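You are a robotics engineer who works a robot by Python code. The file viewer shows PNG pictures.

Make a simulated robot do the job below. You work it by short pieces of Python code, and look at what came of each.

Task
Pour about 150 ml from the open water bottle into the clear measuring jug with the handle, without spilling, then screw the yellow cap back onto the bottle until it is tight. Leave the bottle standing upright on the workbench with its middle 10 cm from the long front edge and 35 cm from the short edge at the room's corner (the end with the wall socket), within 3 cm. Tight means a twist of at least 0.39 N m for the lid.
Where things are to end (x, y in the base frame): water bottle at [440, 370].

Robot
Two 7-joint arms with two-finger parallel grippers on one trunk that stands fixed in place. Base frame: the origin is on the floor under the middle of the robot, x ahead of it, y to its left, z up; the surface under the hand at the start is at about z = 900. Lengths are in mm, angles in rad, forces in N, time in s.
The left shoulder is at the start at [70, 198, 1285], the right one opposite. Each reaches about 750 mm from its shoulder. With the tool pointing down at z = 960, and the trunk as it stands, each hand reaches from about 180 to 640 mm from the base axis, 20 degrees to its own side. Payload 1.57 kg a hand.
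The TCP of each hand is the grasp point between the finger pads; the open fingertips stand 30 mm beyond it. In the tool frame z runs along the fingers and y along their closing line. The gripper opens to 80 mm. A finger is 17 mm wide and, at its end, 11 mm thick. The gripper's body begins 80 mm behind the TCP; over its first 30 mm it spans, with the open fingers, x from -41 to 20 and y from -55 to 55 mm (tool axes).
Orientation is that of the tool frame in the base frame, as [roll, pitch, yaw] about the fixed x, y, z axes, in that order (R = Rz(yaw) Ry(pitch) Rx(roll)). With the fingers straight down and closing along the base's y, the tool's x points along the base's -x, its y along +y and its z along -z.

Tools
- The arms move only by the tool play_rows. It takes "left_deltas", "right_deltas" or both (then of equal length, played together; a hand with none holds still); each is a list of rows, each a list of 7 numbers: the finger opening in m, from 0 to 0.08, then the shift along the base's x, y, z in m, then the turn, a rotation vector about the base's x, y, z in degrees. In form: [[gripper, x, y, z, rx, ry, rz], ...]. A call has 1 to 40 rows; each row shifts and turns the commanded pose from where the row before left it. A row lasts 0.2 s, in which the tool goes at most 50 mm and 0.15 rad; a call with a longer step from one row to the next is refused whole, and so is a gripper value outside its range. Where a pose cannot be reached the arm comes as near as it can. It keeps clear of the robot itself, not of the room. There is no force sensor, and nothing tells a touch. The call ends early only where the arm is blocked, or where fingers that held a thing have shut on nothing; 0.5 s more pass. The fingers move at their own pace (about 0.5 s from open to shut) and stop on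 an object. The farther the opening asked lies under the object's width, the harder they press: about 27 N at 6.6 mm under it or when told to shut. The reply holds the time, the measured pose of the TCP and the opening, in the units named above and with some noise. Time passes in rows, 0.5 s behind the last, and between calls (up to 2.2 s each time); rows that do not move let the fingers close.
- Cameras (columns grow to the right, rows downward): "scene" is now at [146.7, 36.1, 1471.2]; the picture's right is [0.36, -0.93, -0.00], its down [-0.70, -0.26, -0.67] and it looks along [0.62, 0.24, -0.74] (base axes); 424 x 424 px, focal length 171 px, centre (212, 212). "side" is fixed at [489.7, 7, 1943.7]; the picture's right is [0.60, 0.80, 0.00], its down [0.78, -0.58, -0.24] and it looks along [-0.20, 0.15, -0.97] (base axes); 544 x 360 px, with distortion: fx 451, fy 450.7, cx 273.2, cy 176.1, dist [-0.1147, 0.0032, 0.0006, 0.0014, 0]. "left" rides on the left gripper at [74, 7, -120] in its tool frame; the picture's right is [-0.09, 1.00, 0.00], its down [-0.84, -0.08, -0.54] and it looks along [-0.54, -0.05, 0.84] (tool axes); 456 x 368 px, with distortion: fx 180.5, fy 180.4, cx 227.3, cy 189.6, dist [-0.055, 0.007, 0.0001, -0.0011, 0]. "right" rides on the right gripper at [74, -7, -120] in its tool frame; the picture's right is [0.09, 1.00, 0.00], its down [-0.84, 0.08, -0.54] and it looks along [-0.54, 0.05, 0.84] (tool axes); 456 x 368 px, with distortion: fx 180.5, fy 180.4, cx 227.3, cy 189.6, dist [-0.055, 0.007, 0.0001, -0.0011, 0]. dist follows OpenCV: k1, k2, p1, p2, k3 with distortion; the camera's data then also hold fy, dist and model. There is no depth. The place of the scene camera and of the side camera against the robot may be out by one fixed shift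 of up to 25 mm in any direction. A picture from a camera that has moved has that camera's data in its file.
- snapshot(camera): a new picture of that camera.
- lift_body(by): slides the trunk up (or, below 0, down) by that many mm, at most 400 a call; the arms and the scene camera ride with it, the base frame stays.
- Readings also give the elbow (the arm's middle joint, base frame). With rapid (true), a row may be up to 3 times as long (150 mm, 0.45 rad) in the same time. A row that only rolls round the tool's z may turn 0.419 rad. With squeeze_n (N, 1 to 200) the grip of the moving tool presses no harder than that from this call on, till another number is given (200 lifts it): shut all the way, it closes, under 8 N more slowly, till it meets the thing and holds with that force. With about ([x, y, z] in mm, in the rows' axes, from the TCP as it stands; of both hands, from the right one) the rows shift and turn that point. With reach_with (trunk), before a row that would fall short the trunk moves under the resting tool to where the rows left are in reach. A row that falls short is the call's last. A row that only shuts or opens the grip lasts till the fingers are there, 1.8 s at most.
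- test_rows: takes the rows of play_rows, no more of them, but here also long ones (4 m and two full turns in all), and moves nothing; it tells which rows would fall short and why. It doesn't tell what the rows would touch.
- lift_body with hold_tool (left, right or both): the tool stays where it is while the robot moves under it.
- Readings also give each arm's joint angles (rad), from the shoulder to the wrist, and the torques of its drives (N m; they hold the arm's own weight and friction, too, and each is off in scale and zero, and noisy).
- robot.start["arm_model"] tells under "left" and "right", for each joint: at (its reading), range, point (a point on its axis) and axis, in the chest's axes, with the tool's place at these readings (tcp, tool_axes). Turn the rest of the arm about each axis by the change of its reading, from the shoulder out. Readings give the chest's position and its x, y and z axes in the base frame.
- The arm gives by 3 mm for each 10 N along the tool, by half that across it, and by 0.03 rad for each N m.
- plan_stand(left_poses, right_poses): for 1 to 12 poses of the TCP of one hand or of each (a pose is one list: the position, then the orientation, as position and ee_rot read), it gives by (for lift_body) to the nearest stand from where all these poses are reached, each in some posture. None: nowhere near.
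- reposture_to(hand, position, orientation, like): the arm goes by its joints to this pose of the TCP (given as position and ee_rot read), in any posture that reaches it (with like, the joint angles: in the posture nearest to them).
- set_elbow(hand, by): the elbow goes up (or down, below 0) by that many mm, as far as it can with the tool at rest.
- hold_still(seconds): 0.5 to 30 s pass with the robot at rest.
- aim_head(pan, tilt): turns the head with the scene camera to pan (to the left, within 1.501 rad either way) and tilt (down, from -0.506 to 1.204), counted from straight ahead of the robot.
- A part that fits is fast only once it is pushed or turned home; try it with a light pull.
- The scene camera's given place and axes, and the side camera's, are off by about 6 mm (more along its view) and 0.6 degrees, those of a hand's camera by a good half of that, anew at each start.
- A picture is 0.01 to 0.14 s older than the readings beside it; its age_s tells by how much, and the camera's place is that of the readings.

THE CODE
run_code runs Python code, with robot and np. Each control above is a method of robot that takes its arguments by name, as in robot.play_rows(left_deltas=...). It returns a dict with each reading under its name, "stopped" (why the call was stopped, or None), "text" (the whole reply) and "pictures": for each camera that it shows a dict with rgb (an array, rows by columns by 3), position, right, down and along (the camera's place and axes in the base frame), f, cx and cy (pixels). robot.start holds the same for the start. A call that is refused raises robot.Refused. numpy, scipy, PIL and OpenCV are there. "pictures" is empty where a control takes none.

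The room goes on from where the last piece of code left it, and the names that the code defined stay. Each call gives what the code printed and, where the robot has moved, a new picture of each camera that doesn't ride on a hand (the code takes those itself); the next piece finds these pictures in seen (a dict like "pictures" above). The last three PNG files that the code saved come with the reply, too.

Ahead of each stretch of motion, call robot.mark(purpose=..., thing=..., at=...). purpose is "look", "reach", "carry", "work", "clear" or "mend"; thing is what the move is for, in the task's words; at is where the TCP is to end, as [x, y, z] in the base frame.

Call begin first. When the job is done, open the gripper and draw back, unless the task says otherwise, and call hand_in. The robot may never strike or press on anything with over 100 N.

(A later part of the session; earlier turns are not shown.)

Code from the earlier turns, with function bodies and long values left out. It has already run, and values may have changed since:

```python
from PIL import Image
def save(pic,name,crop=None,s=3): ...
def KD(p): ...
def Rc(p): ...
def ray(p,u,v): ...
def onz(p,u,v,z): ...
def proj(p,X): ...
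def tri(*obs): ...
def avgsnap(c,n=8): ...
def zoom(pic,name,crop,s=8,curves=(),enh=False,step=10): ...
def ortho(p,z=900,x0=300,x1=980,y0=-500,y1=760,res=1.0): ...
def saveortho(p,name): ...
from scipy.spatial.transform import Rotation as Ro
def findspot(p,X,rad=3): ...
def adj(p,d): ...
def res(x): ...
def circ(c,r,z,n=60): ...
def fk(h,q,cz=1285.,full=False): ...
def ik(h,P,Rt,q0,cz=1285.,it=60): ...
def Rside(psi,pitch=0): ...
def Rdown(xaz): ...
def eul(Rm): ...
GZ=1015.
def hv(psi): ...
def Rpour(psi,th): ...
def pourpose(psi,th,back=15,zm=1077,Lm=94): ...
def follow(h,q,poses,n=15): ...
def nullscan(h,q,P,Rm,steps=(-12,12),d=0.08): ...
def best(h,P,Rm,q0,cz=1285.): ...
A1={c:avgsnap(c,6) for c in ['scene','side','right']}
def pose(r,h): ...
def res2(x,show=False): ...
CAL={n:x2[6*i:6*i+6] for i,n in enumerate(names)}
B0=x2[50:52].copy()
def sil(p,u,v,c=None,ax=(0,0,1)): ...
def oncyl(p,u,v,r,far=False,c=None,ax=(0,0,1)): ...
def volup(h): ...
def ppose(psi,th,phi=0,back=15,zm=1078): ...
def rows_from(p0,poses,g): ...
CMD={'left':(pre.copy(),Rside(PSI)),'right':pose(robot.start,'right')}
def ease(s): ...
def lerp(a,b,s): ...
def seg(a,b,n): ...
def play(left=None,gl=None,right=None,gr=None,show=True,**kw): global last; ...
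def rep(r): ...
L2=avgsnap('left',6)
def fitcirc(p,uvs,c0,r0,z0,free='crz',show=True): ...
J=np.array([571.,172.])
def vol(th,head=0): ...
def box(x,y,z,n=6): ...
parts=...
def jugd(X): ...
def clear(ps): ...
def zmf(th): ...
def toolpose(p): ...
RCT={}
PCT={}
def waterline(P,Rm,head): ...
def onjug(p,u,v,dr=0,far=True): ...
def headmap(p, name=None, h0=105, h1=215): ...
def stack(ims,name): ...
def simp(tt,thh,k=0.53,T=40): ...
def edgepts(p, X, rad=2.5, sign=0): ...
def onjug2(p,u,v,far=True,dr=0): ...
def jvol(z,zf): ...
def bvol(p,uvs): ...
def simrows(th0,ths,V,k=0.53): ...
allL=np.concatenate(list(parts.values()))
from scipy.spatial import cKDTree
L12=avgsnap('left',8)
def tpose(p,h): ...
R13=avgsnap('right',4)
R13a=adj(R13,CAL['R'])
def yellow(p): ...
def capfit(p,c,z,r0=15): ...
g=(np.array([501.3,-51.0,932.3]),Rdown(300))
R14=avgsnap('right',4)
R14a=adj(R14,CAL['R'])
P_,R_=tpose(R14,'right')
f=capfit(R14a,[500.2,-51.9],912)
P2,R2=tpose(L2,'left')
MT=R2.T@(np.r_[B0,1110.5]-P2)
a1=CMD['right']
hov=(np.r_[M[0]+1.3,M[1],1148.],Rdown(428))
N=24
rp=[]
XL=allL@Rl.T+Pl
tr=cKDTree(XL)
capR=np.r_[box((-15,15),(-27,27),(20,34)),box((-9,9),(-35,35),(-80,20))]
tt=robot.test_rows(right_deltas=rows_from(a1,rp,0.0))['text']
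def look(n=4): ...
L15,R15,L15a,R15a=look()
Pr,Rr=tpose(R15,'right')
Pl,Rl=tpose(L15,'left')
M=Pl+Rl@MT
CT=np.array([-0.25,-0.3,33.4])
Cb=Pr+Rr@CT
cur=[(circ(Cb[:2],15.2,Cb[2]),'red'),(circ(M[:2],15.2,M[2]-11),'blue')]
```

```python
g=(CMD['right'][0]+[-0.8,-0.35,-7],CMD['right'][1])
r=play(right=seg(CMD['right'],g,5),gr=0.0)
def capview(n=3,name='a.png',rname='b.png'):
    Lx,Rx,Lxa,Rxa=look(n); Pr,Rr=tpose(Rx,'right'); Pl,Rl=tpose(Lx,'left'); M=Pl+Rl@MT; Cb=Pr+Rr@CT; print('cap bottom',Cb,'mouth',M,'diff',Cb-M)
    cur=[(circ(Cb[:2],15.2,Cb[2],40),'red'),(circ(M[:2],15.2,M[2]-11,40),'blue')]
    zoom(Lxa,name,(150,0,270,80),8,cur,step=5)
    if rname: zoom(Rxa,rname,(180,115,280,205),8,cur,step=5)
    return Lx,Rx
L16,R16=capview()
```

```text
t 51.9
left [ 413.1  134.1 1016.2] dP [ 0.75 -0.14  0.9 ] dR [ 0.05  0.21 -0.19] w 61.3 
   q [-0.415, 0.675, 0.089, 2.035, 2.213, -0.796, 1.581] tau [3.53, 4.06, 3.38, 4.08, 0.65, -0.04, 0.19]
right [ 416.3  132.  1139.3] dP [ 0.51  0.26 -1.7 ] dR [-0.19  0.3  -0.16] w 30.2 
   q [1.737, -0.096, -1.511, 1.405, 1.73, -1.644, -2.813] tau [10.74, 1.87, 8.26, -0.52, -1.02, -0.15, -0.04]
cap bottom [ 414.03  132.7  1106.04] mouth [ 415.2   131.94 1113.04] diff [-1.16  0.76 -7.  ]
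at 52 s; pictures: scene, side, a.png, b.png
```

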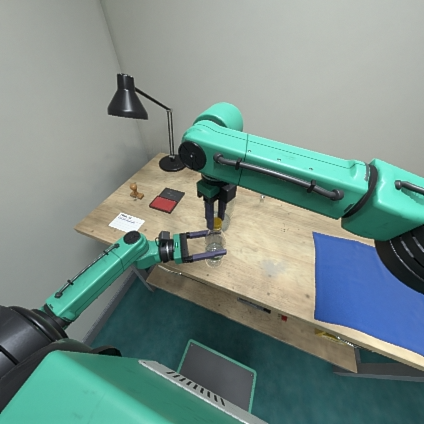

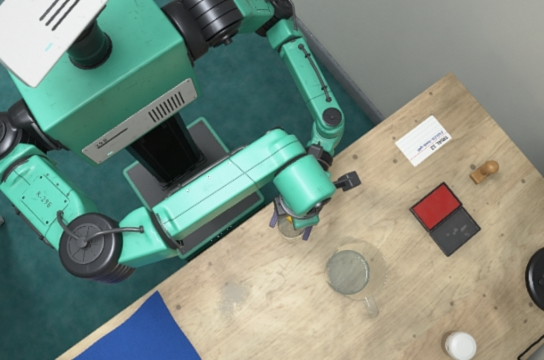

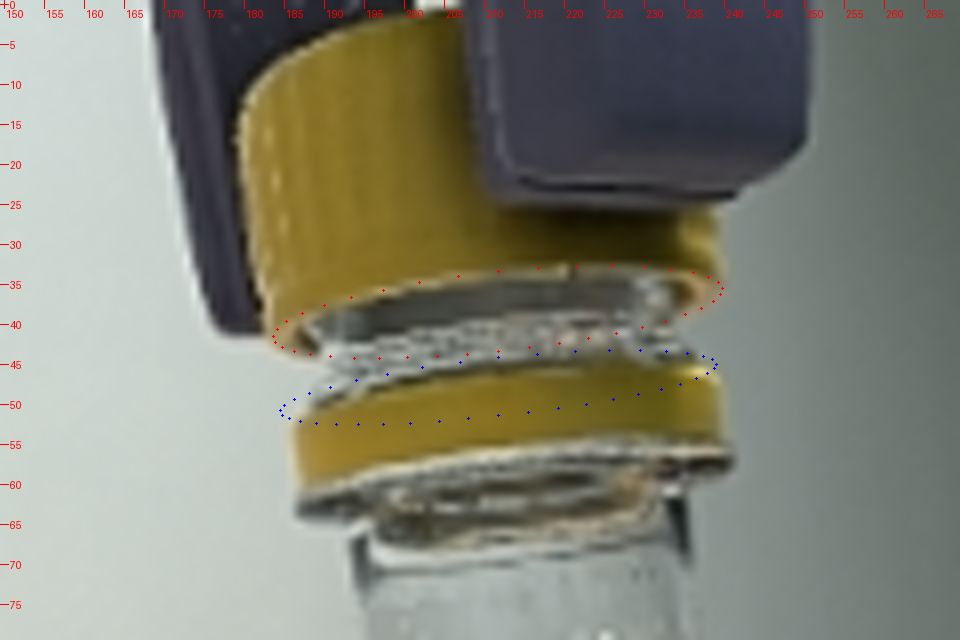

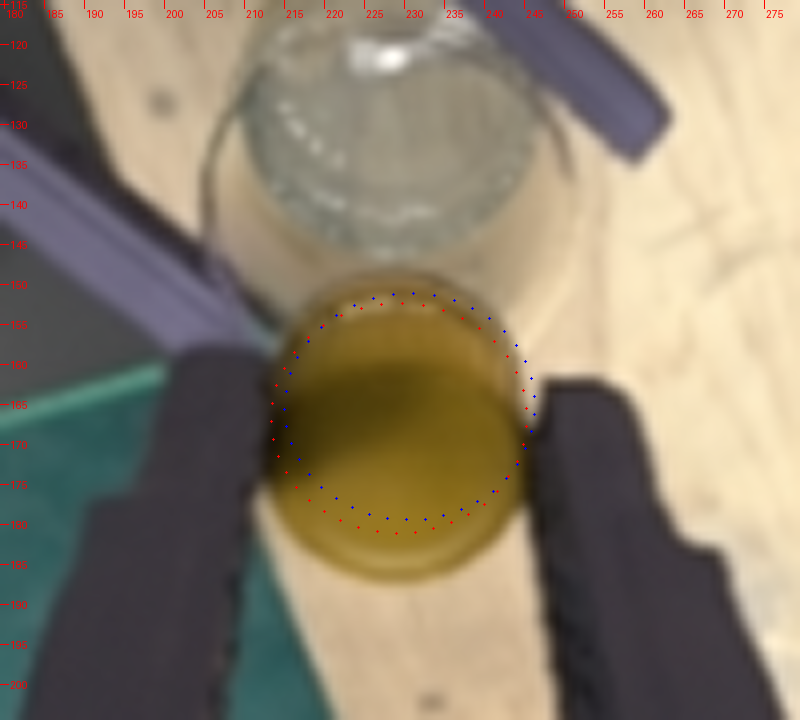

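```python
g=(CMD['right'][0]+[0,-0.3,-3.5],CMD['right'][1])
r=play(right=seg(CMD['right'],g,3),gr=0.0)
L17,R17=capview()
```

```text
t 53.3
left [ 412.9  134.1 1016.2] dP [ 0.55 -0.14  0.9 ] dR [ 0.03  0.1  -0.07] w 61.3 
   q [-0.412, 0.674, 0.087, 2.03, 2.213, -0.798, 1.578] tau [3.5, 4.38, 4.13, 4.59, 0.78, -0.22, 0.02]
right [ 415.9  132.  1139.2] dP [0.11 0.56 1.7 ] dR [-0.26  0.27 -0.22] w 30.2 
   q [1.735, -0.096, -1.513, 1.403, 1.726, -1.642, -2.813] tau [8.79, 1.19, 4.99, -0.89, -0.72, -0.23, -0.13]
cap bottom [ 414.27  131.55 1106.7 ] mouth [ 414.61  131.12 1112.04] diff [-0.33  0.42 -5.34]
at 53 s; pictures: scene, side, a.png, b.png
```

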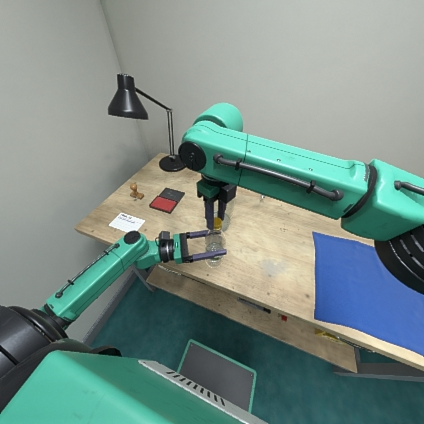

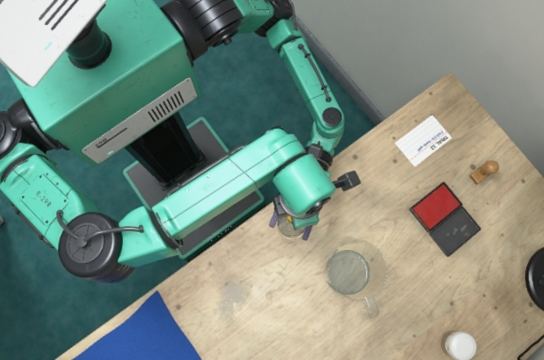

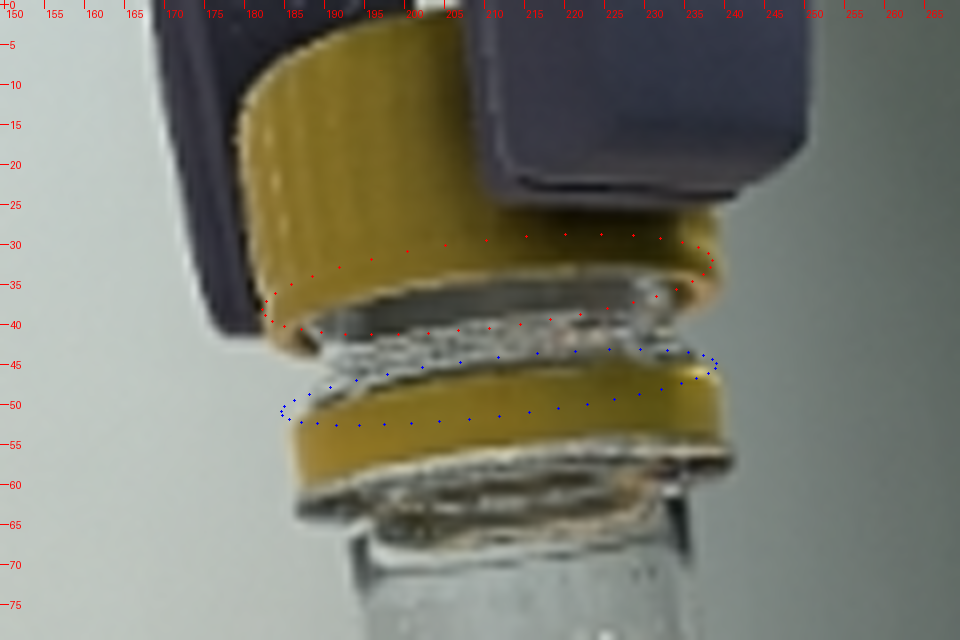

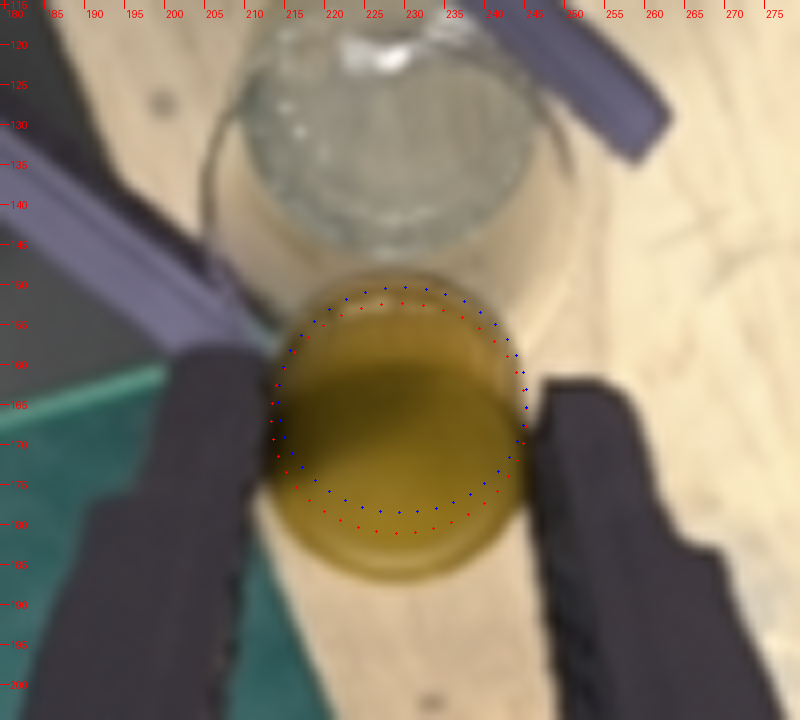

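```python
robot.mark(purpose='work',thing='screw the yellow cap onto the bottle',at=[416.,132.,1135.])
YAW=428.
def turn(deg,dz=0,step=8.3,**kw):
    global YAW
    n=int(np.ceil(abs(deg)/step)); P=CMD['right'][0].copy()
    ps=[(P+[0,0,dz*(k+1)/n],Rdown(YAW-deg*(k+1)/n)) for k in range(n)]; YAW-=deg
    return play(right=ps,gr=0.0,**kw)
r=turn(120,0,step=12)
L18,R18=capview()
```

```text
t 55.7
left [ 411.8  136.  1016.9] dP [-0.55  1.76  1.6 ] dR [-0.19  0.1  -0.19] w 61.3 
   q [-0.412, 0.67, 0.091, 2.025, 2.22, -0.805, 1.574] tau [3.71, 3.89, 3.61, 6.13, 0.99, -0.21, -0.05]
right [ 415.   131.7 1137.2] dP [-0.79  0.26 -0.3 ] dR [0.18 0.33 0.03] w 30.2 
   q [1.833, -0.089, -1.613, 1.408, 1.843, -1.548, -0.744] tau [8.77, 0.43, 5.42, -0.54, -0.47, 0.36, -0.04]
cap bottom [ 414.58  131.14 1105.5 ] mouth [ 414.4   133.07 1111.25] diff [ 0.19 -1.93 -5.76]
at 56 s; pictures: scene, side, a.png, b.png
```

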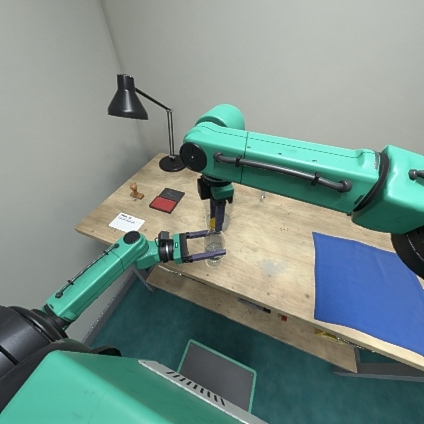

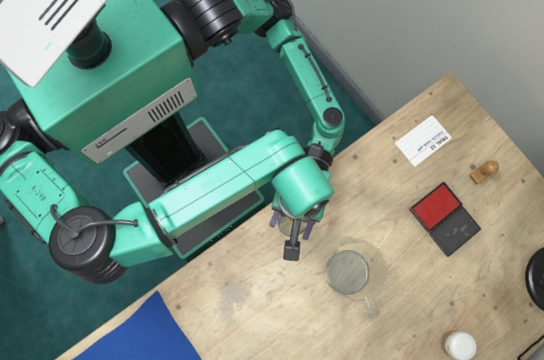

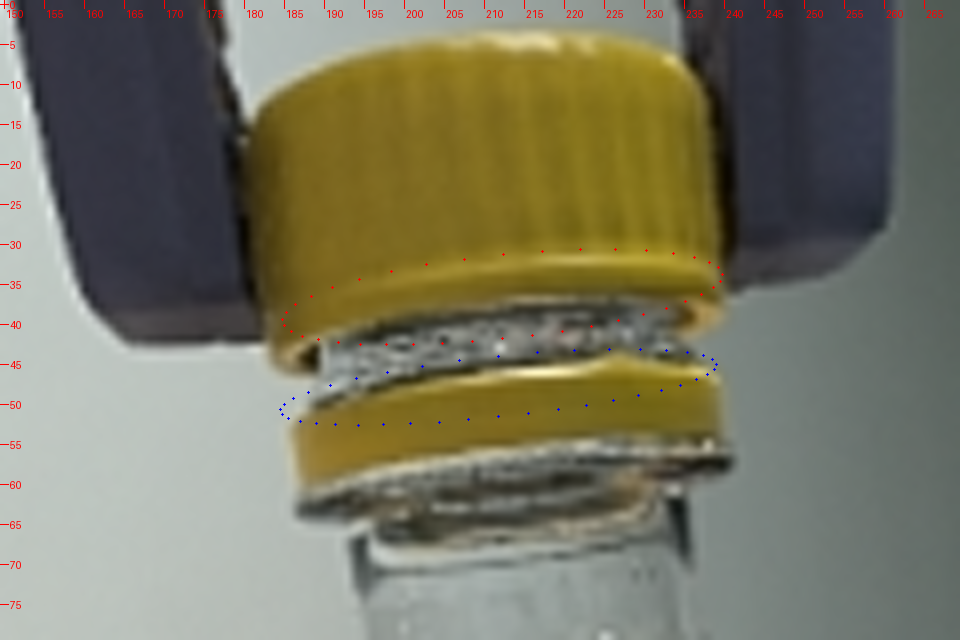

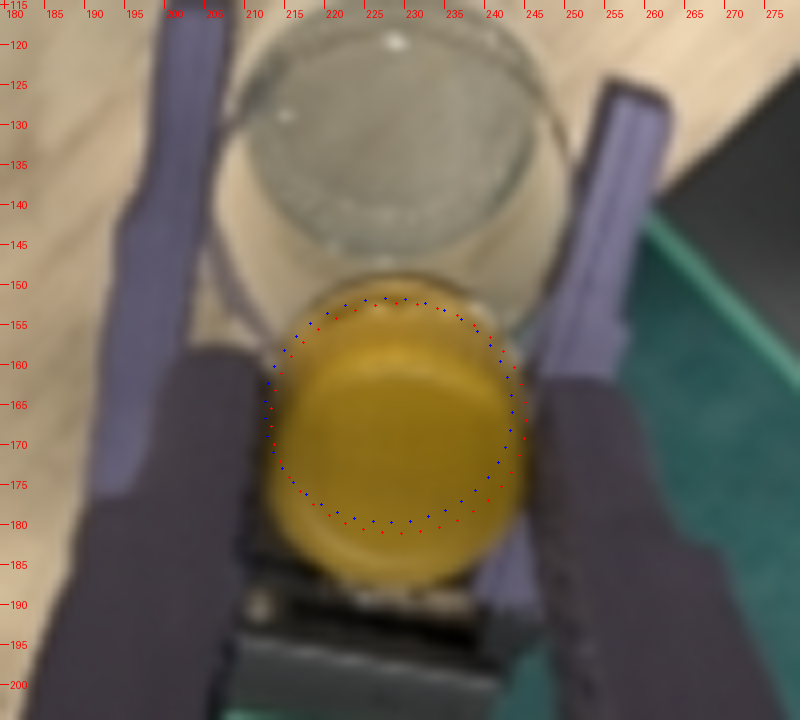

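```python
NC=np.array([415.4,130.5]); EC=-1.5
def turn(deg,dz=0,step=8.3,g=0.0,**kw):
    global YAW
    n=int(np.ceil(abs(deg)/step)); P=CMD['right'][0].copy(); d0=P[:2]-(NC-EC*hv(YAW)[:2]); ps=[]
    for k in range(n):
        y=YAW-deg*(k+1)/n; ps.append((np.r_[NC-EC*hv(y)[:2]+d0*max(0,1-(k+1)/4),P[2]+dz*(k+1)/n],Rdown(y)))
    YAW-=deg
    return play(right=ps,gr=g,**kw)
r=turn(133,-1.3,step=8.4)
L19,R19=capview()
```

```text
t 59.2
left [ 413.5  135.2 1016.6] dP [1.15 0.96 1.3 ] dR [ 0.03  0.39 -0.59] w 61.4 
   q [-0.407, 0.679, 0.086, 2.025, 2.215, -0.806, 1.583] tau [3.52, 4.14, 3.8, 4.98, 0.79, -0.09, 0.01]
right [ 412.5  130.7 1136.7] dP [-1.41  0.07  0.5 ] dR [ 0.15 -0.01  0.61] w 30.2 
   q [2.014, -0.12, -1.785, 1.414, 2.053, -1.393, 1.52] tau [9.93, 3.24, 5.01, -2.57, -1.02, -0.17, 0.39]
cap bottom [ 414.56  131.59 1103.91] mouth [ 415.32  131.01 1112.26] diff [-0.76  0.58 -8.34]
at 59 s; pictures: scene, side, a.png, b.png
```

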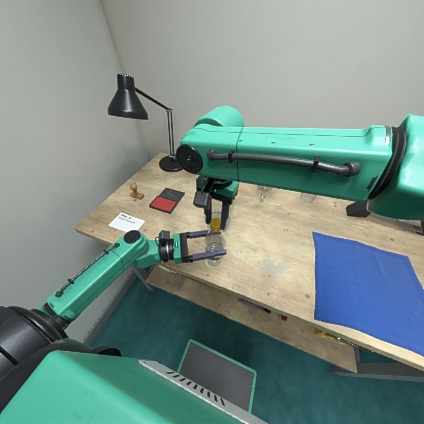

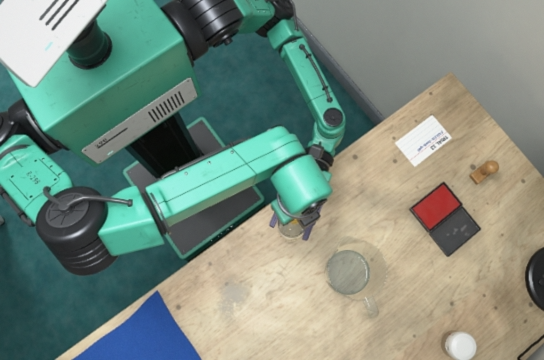

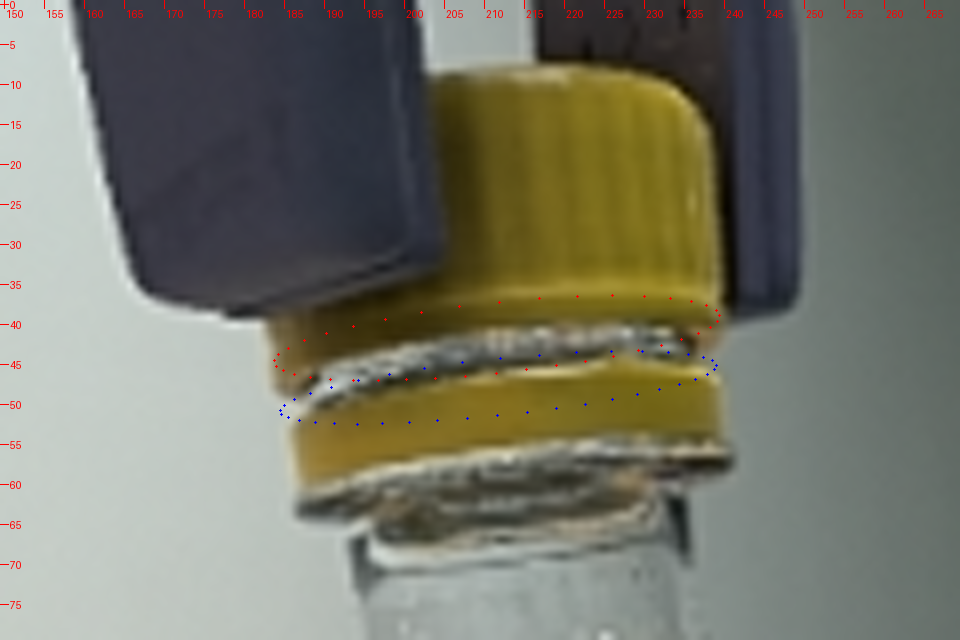

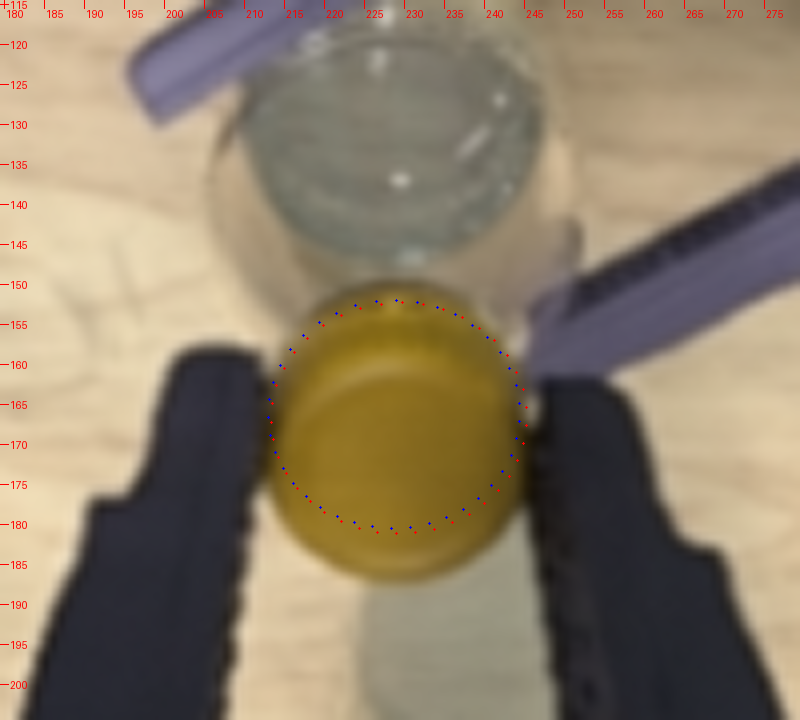

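```python
r=turn(15,-0.1,step=5)
L20,R20=capview(rname=None)
zoom(L19,'b.png',(180,160,280,255),7); zoom(L20,'c.png',(180,160,280,255),7)
```

```text
t 60.1
left [ 413.3  135.4 1016.6] dP [0.95 1.16 1.3 ] dR [-0.07  0.21 -1.22] w 61.4 
   q [-0.398, 0.679, 0.086, 2.016, 2.22, -0.824, 1.581] tau [3.83, 3.73, 3.64, 5.11, 1.02, -0.06, -0.09]
right [ 412.4  133.2 1136.7] dP [-1.59  2.19  0.6 ] dR [0.12 0.08 1.4 ] w 30.6 
   q [2.049, -0.14, -1.822, 1.4, 2.103, -1.367, 1.747] tau [9.82, 3.25, 4.62, -3.29, -0.85, 0.01, 0.86]
cap bottom [ 412.81  133.11 1102.98] mouth [ 414.97  131.21 1111.91] diff [-2.17  1.9  -8.92]
at 60 s; pictures: scene, side, a.png, b.png, c.png
```

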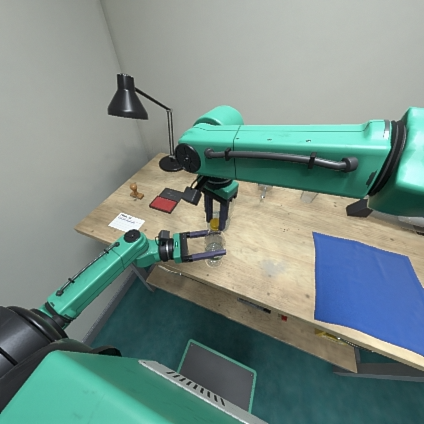

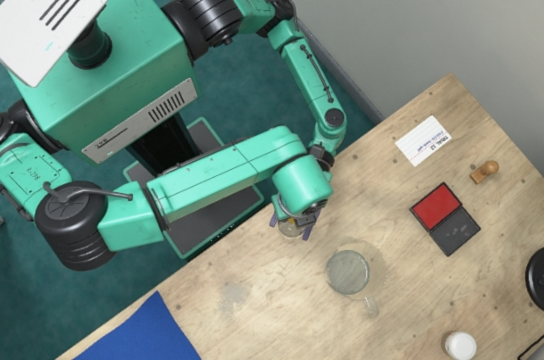

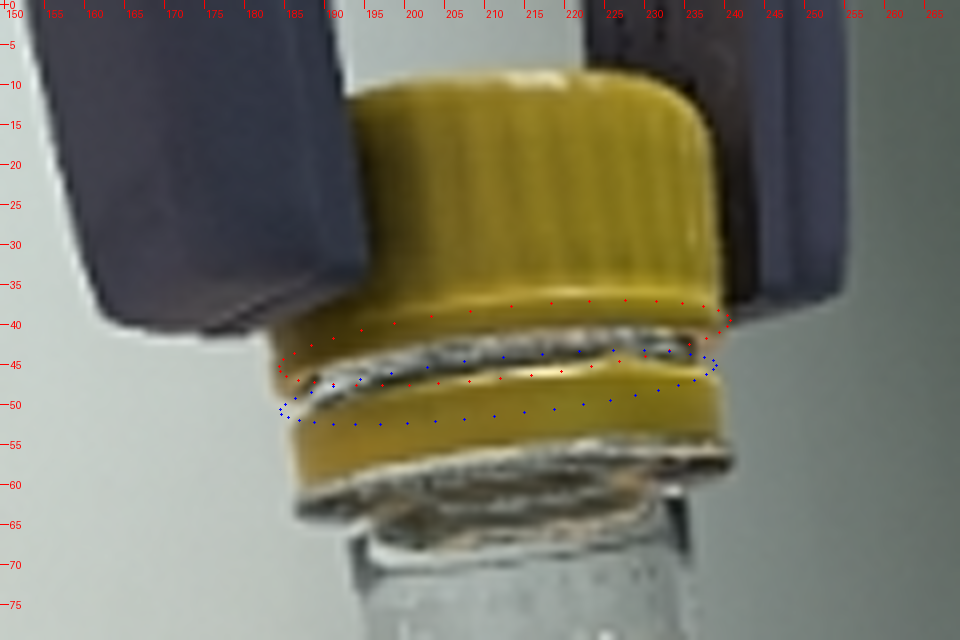

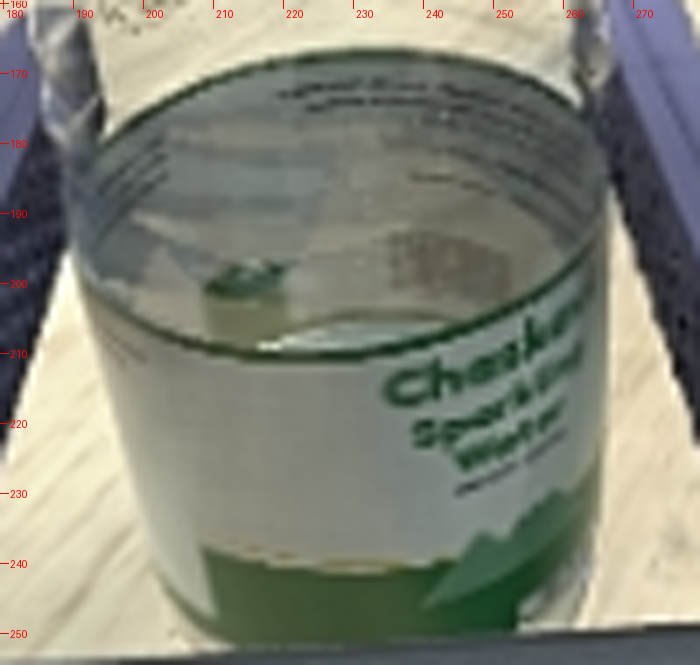

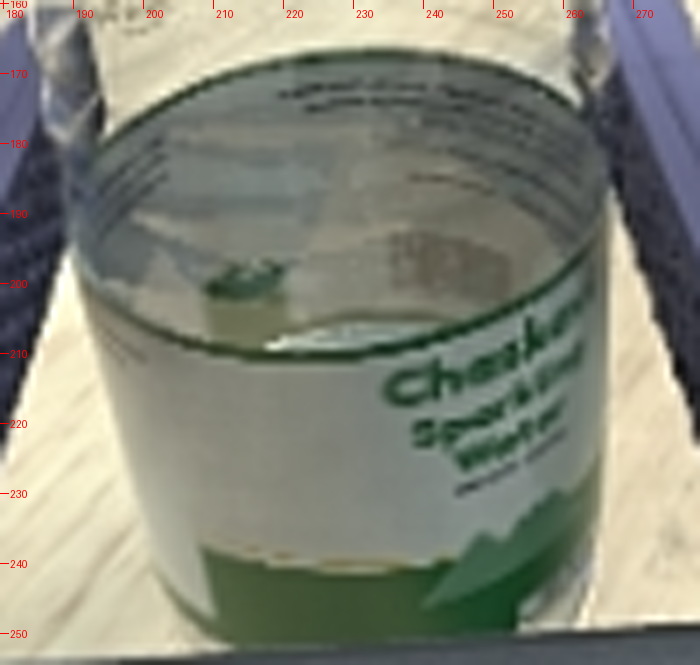

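```python
a1=CMD['right']; away=(np.array([410.,-110.,1230.]),a1[1]); N=12; rp=[a1]
for k in range(1,N+1):
    s=k/N; P=lerp(a1,away,ease((s-.22)/.78))[0]; P[2]=a1[0][2]+(1230-a1[0][2])*ease(s/.7); rp.append((P,a1[1]))
tt=robot.test_rows(right_deltas=rows_from(a1,rp,0.07))['text']; print(tt); assert 'every row' in tt
robot.mark(purpose='clear',thing='yellow cap',at=[410.,-110.,1230.])
r=play(right=rp,gr=0.07)
L21=avgsnap('left',4); zoom(L21,'a.png',(150,0,270,80),8,step=5)
PF=-40; a0=CMD['left']; fin=(np.array([440,370,GZ+0.1])-4.2*hv(PF),Rside(PF)); N=18; lp=[]
for k in range(1,N+1):
    s=k/N; u=ease((s-.08)/.78); P,Rm=lerp(a0,fin,u); P[0]=a0[0][0]+(fin[0][0]-a0[0][0])*u**3-8*np.sin(np.pi*u)
    P[2]+=22*(ease(s/.3)-ease((s-.62)/.38)); lp.append((P,Rm))
clear(lp); print(robot.test_rows(left_deltas=rows_from(a0,lp+[(fin[0]-110*hv(PF)+[0,0,40],fin[1])],0.0))['text'])
```

```text
every row is in reach
t 63.3
left [ 413.   134.7 1016.6] dP [0.65 0.46 1.3 ] dR [ 0.01  0.16 -0.19] w 61.7 
   q [-0.414, 0.672, 0.091, 2.028, 2.217, -0.801, 1.576] tau [4.25, 3.93, 3.83, 4.8, 0.81, -0.03, 0.04]
right [ 411.1 -110.5 1227. ] dP [ 1.1 -0.5 -3. ] dR [ 0.25 -0.09  0.03] w 70.3 
   q [2.307, 0.728, -1.836, 1.979, 2.155, -1.587, 1.531] tau [8.09, -1.14, 7.21, -2.68, -0.72, -0.1, -0.09]
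[ 412.  134. 1017.] tilt 0 {'bottle': 71, 'fing': 48, 'body': 95, 'cam': 135} low 902 cap 154
[ 412.  135. 1022.] tilt 0 {'bottle': 70, 'fing': 47, 'body': 95, 'cam': 136} low 907 cap 155
[ 411.  142. 1028.] tilt 0 {'bottle': 68, 'fing': 45, 'body': 101, 'cam': 140} low 913 cap 162
[ 410.  155. 1034.] tilt 0 {'bottle': 66, 'fing': 42, 'body': 110, 'cam': 149} low 918 cap 175
[ 409.  172. 1037.] tilt 0 {'bottle': 64, 'fing': 39, 'body': 124, 'cam': 161} low 921 cap 192
[ 407.  193. 1037.] tilt 0 {'bottle': 64, 'fing': 40, 'body': 141, 'cam': 176} low 922 cap 212
[ 406.  217. 1037.] tilt 0 {'bottle': 67, 'fing': 52, 'body': 160, 'cam': 192} low 922 cap 234
[ 407.  242. 1037.] tilt 0 {'bottle': 75, 'fing': 70, 'body': 179, 'cam': 209} low 922 cap 258
[ 409.  267. 1037.] tilt 0 {'bottle': 87, 'fing': 89, 'body': 199, 'cam': 226} low 922 cap 281
[ 412.  292. 1037.] tilt 0 {'bottle': 100, 'fing': 106, 'body': 216, 'cam': 242} low 922 cap 304
[ 418.  315. 1037.] tilt 0 {'bottle': 113, 'fing': 120, 'body': 229, 'cam': 255} low 922 cap 326
[ 423.  336. 1036.] tilt 0 {'bottle': 124, 'fing': 128, 'body': 239, 'cam': 265} low 921 cap 345
[ 429.  353. 1033.] tilt 0 {'bottle': 134, 'fing': 135, 'body': 245, 'cam': 271} low 918 cap 361
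[ 434.  365. 1029.] tilt 0 {'bottle': 141, 'fing': 140, 'body': 249, 'cam': 275} low 913 cap 372
[ 436.  372. 1024.] tilt 0 {'bottle': 145, 'fing': 142, 'body': 250, 'cam': 278} low 909 cap 378
[ 437.  373. 1020.] tilt 0 {'bottle': 146, 'fing': 143, 'body': 251, 'cam': 278} low 904 cap 378
[ 437.  373. 1016.] tilt 0 {'bottle': 147, 'fing': 144, 'body': 251, 'cam': 278} low 901 cap 378
[ 437.  373. 1015.] tilt 0 {'bottle': 147, 'fing': 144, 'body': 251, 'cam': 278} low 900 cap 378
every row is in reach
at 63 s; pictures: scene, side, a.png
```

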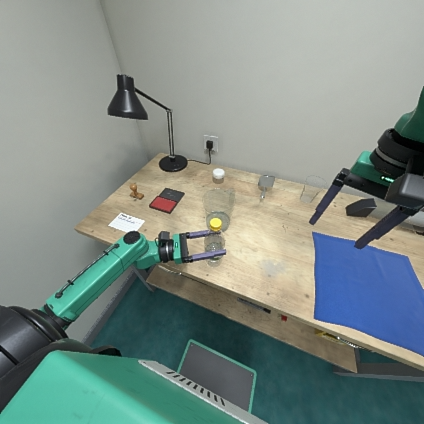

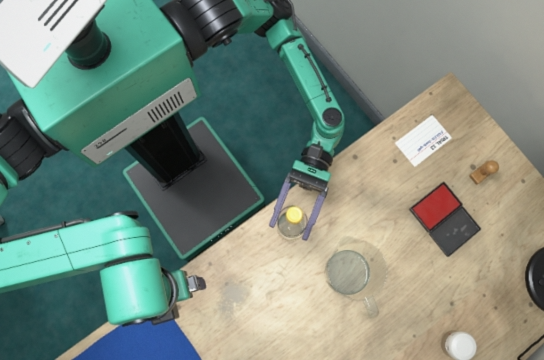

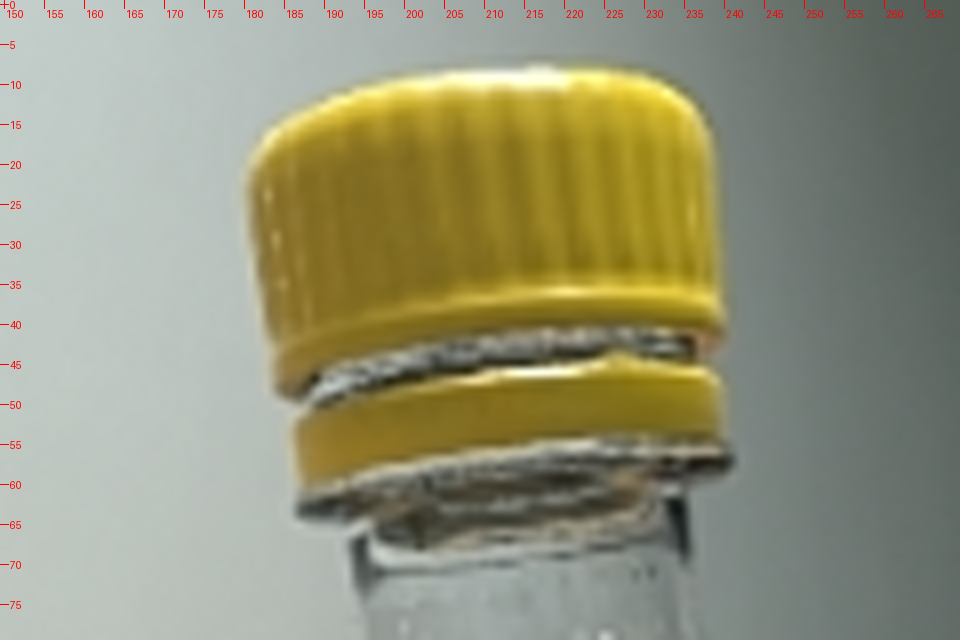

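```python
robot.mark(purpose='carry',thing='water bottle',at=[float(v) for v in fin[0]])
r=play(left=lp,gl=0.0)
L22=avgsnap('left',3); zoom(L22,'a.png',(0,0,456,368),2,step=50)
Pl,Rl=pose(r,'left'); print('bottle',Pl+Rl@[0,MT[1],MT[2]])
```

```text
t 67.1
left [ 435.5  373.5 1017. ] dP [-1.28  0.8   1.9 ] dR [-0.38  0.1  -0.14] w 61.7 
   q [-0.374, 0.71, 0.534, 1.511, 2.384, -1.14, 1.52] tau [3.72, 7.97, 4.0, 4.12, 0.72, 0.03, 0.05]
right [ 411.5 -109.7 1228.2] dP [ 1.5  0.3 -1.8] dR [-0.07  0.09  0.08] w 70.3 
   q [2.33, 0.721, -1.859, 1.977, 2.171, -1.576, 1.524] tau [8.41, -1.21, 7.17, -2.42, -0.8, -0.03, -0.06]
bottle [ 438.62  370.66 1017.01]
at 67 s; pictures: scene, side, a.png
```

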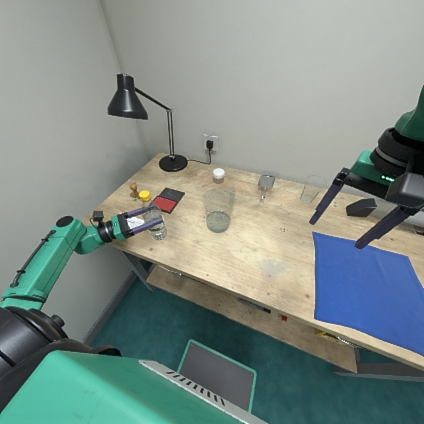

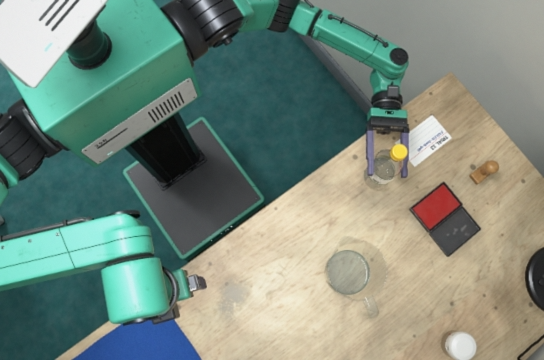

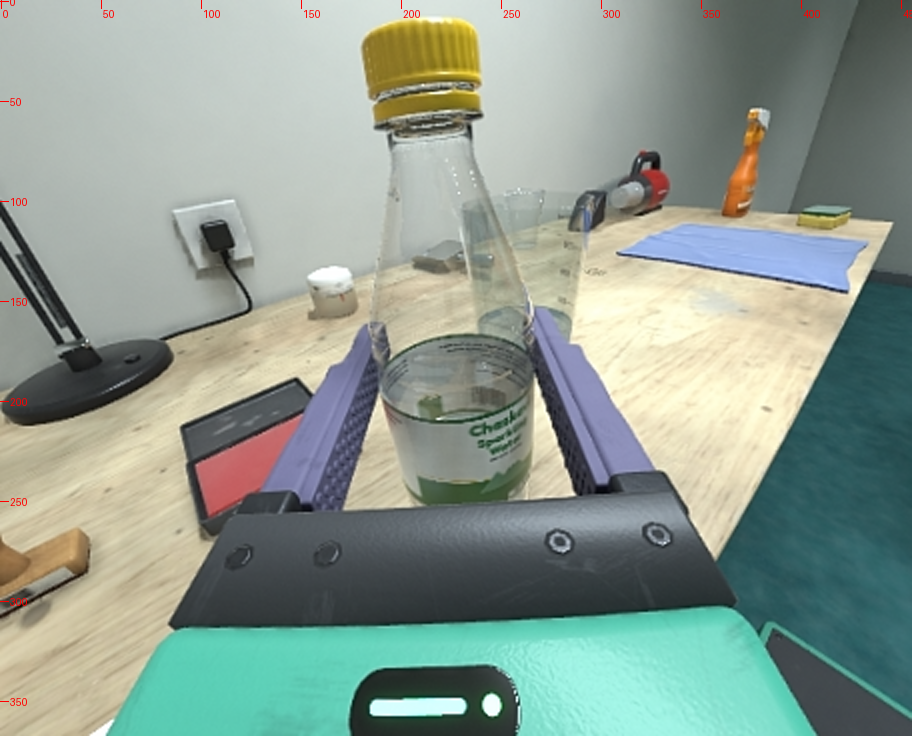

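```python
a0=(CMD['left'][0]+[0,0,-0.7],CMD['left'][1]); bk=(a0[0]-110*hv(PF)+[0,0,35],a0[1])
robot.mark(purpose='clear',thing='water bottle',at=[float(v) for v in bk[0]])
r=play(left=[a0,a0]+seg(a0,bk,8),gl=[0.0]+[0.08]*9)
F={c:avgsnap(c,4) for c in ['scene','side','left','right']}
Sf=adj(F['side'],CAL['S']); Lf=adj(F['left'],CAL['L'])
cur=[(circ((440,370),15.2,1114),'red'),(circ((440,370),30,905),'blue'),(circ(J,59.5,1042),'red')]
zoom(Sf,'a.png',(190,60,544,360),3.2,cur,step=50)
zoom(Lf,'b.png',(0,0,456,368),2.4,cur,step=50)
d=np.abs(F['side']['rgb']-A1['side']['rgb']*F['side']['rgb'][300:,280:440].mean()/A1['side']['rgb'][300:,280:440].mean()).mean(2)
Image.fromarray(np.clip(d*6,0,255).astype(np.uint8)).resize((1088,720)).save('c.png')
```

```text
t 69.8
left [ 353.5  443.4 1049.7] dP [ 0.98 -0.01  0.3 ] dR [-0.32  0.07 -0.2 ] w 79.5 
   q [-0.606, 0.733, 0.855, 1.449, 2.492, -1.393, 1.539] tau [1.6, 9.38, 4.52, 3.39, 0.85, -0.05, 0.04]
right [ 411.6 -109.7 1228.1] dP [ 1.6  0.3 -1.9] dR [-0.07  0.09  0.08] w 70.3 
   q [2.328, 0.719, -1.861, 1.976, 2.169, -1.574, 1.522] tau [8.7, -0.63, 7.18, -2.49, -0.73, -0.04, -0.09]
at 70 s; pictures: scene, side, a.png, b.png, c.png
```

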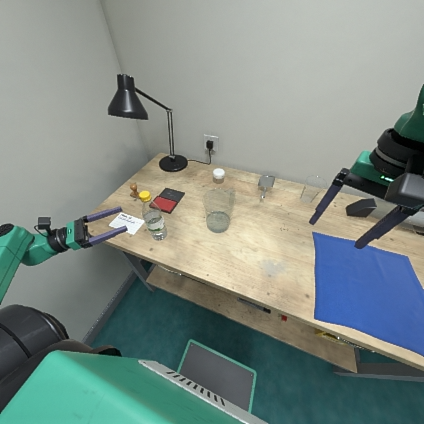

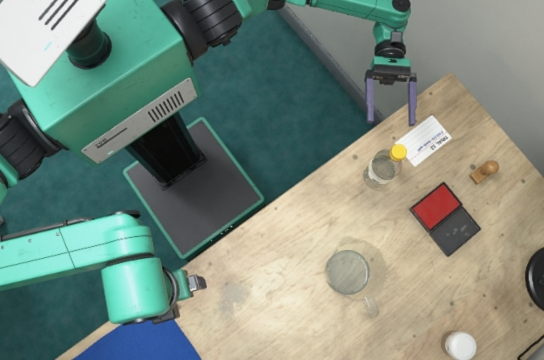

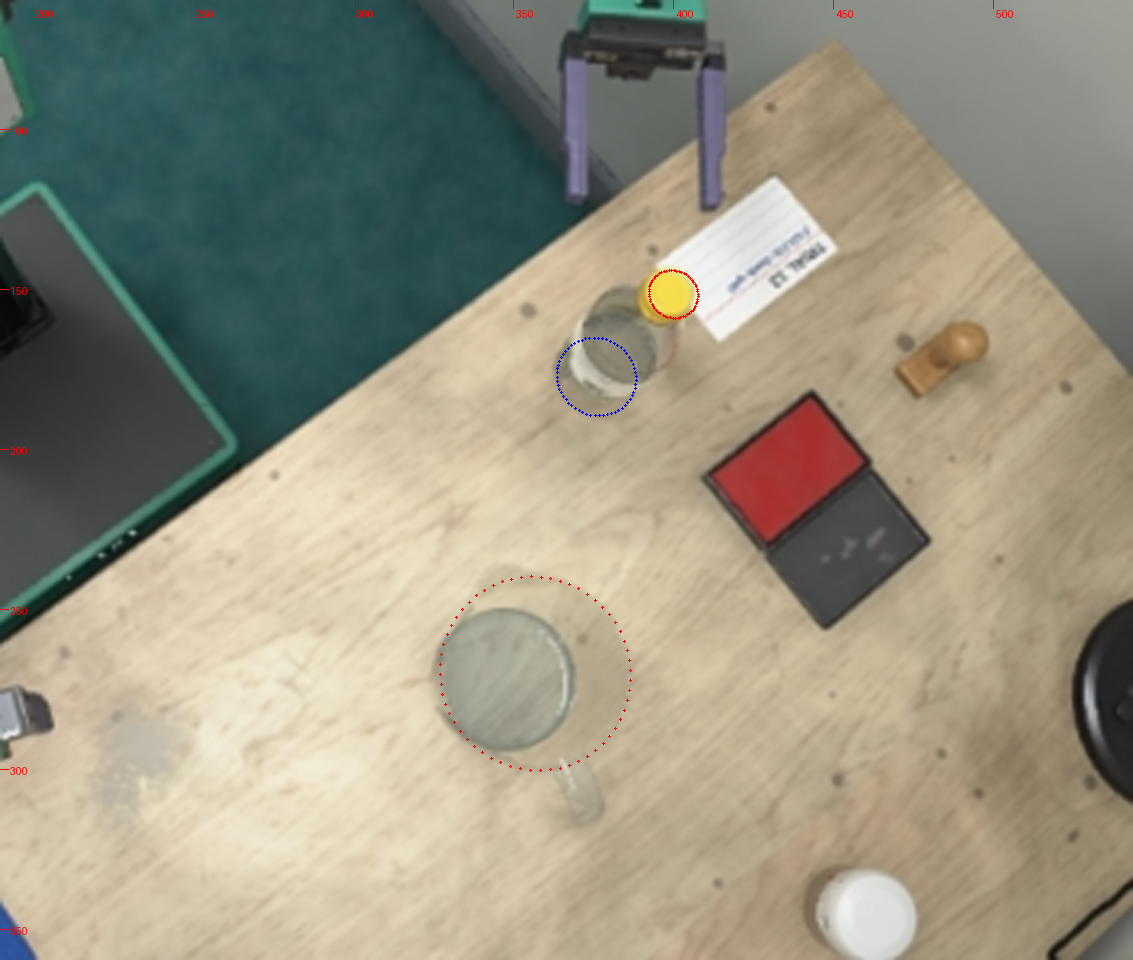

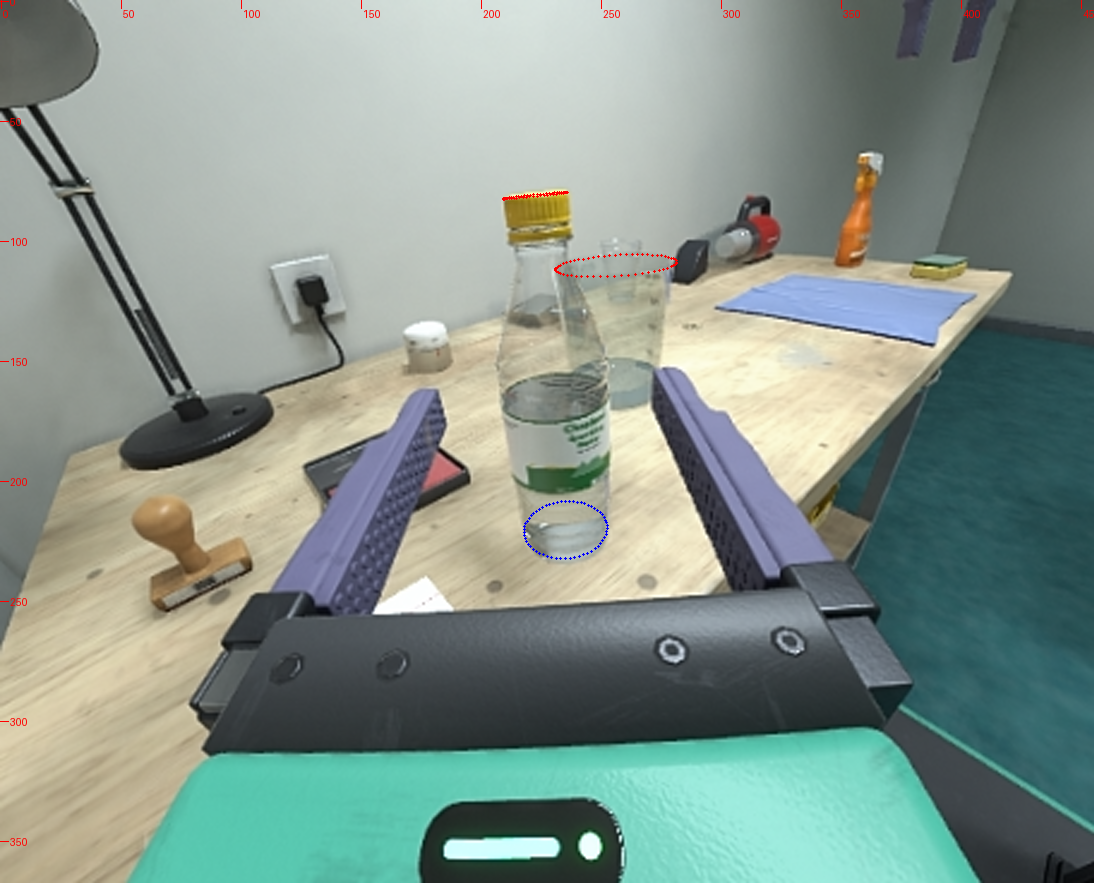

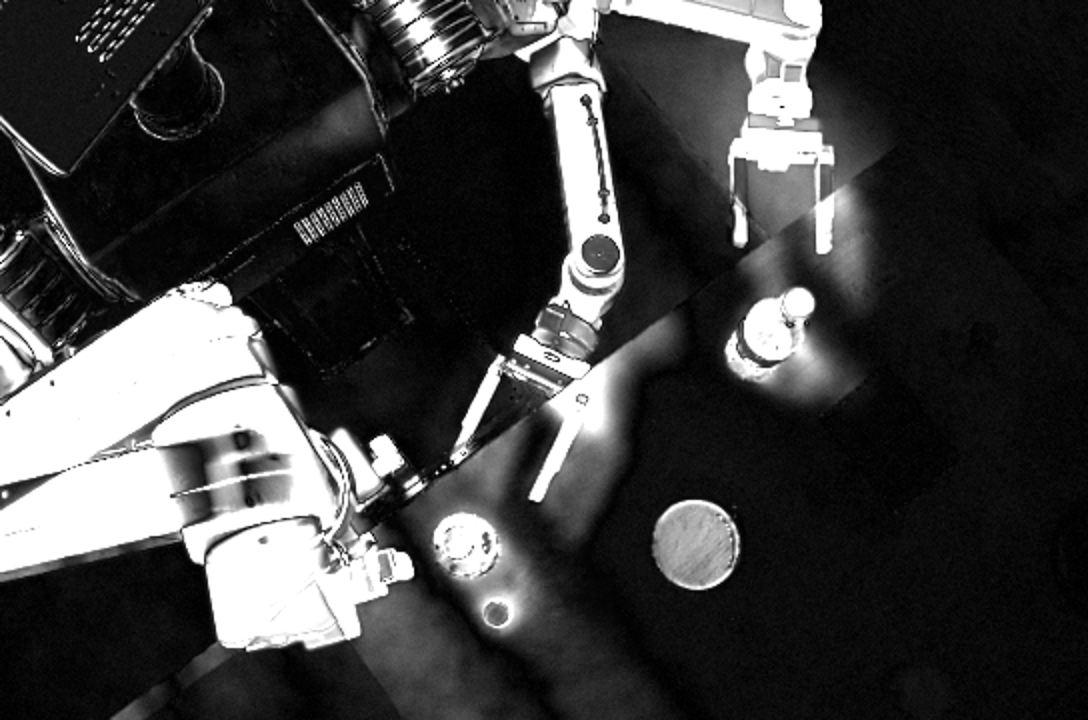

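Request:
hand_in()

```text
Handed in.
```

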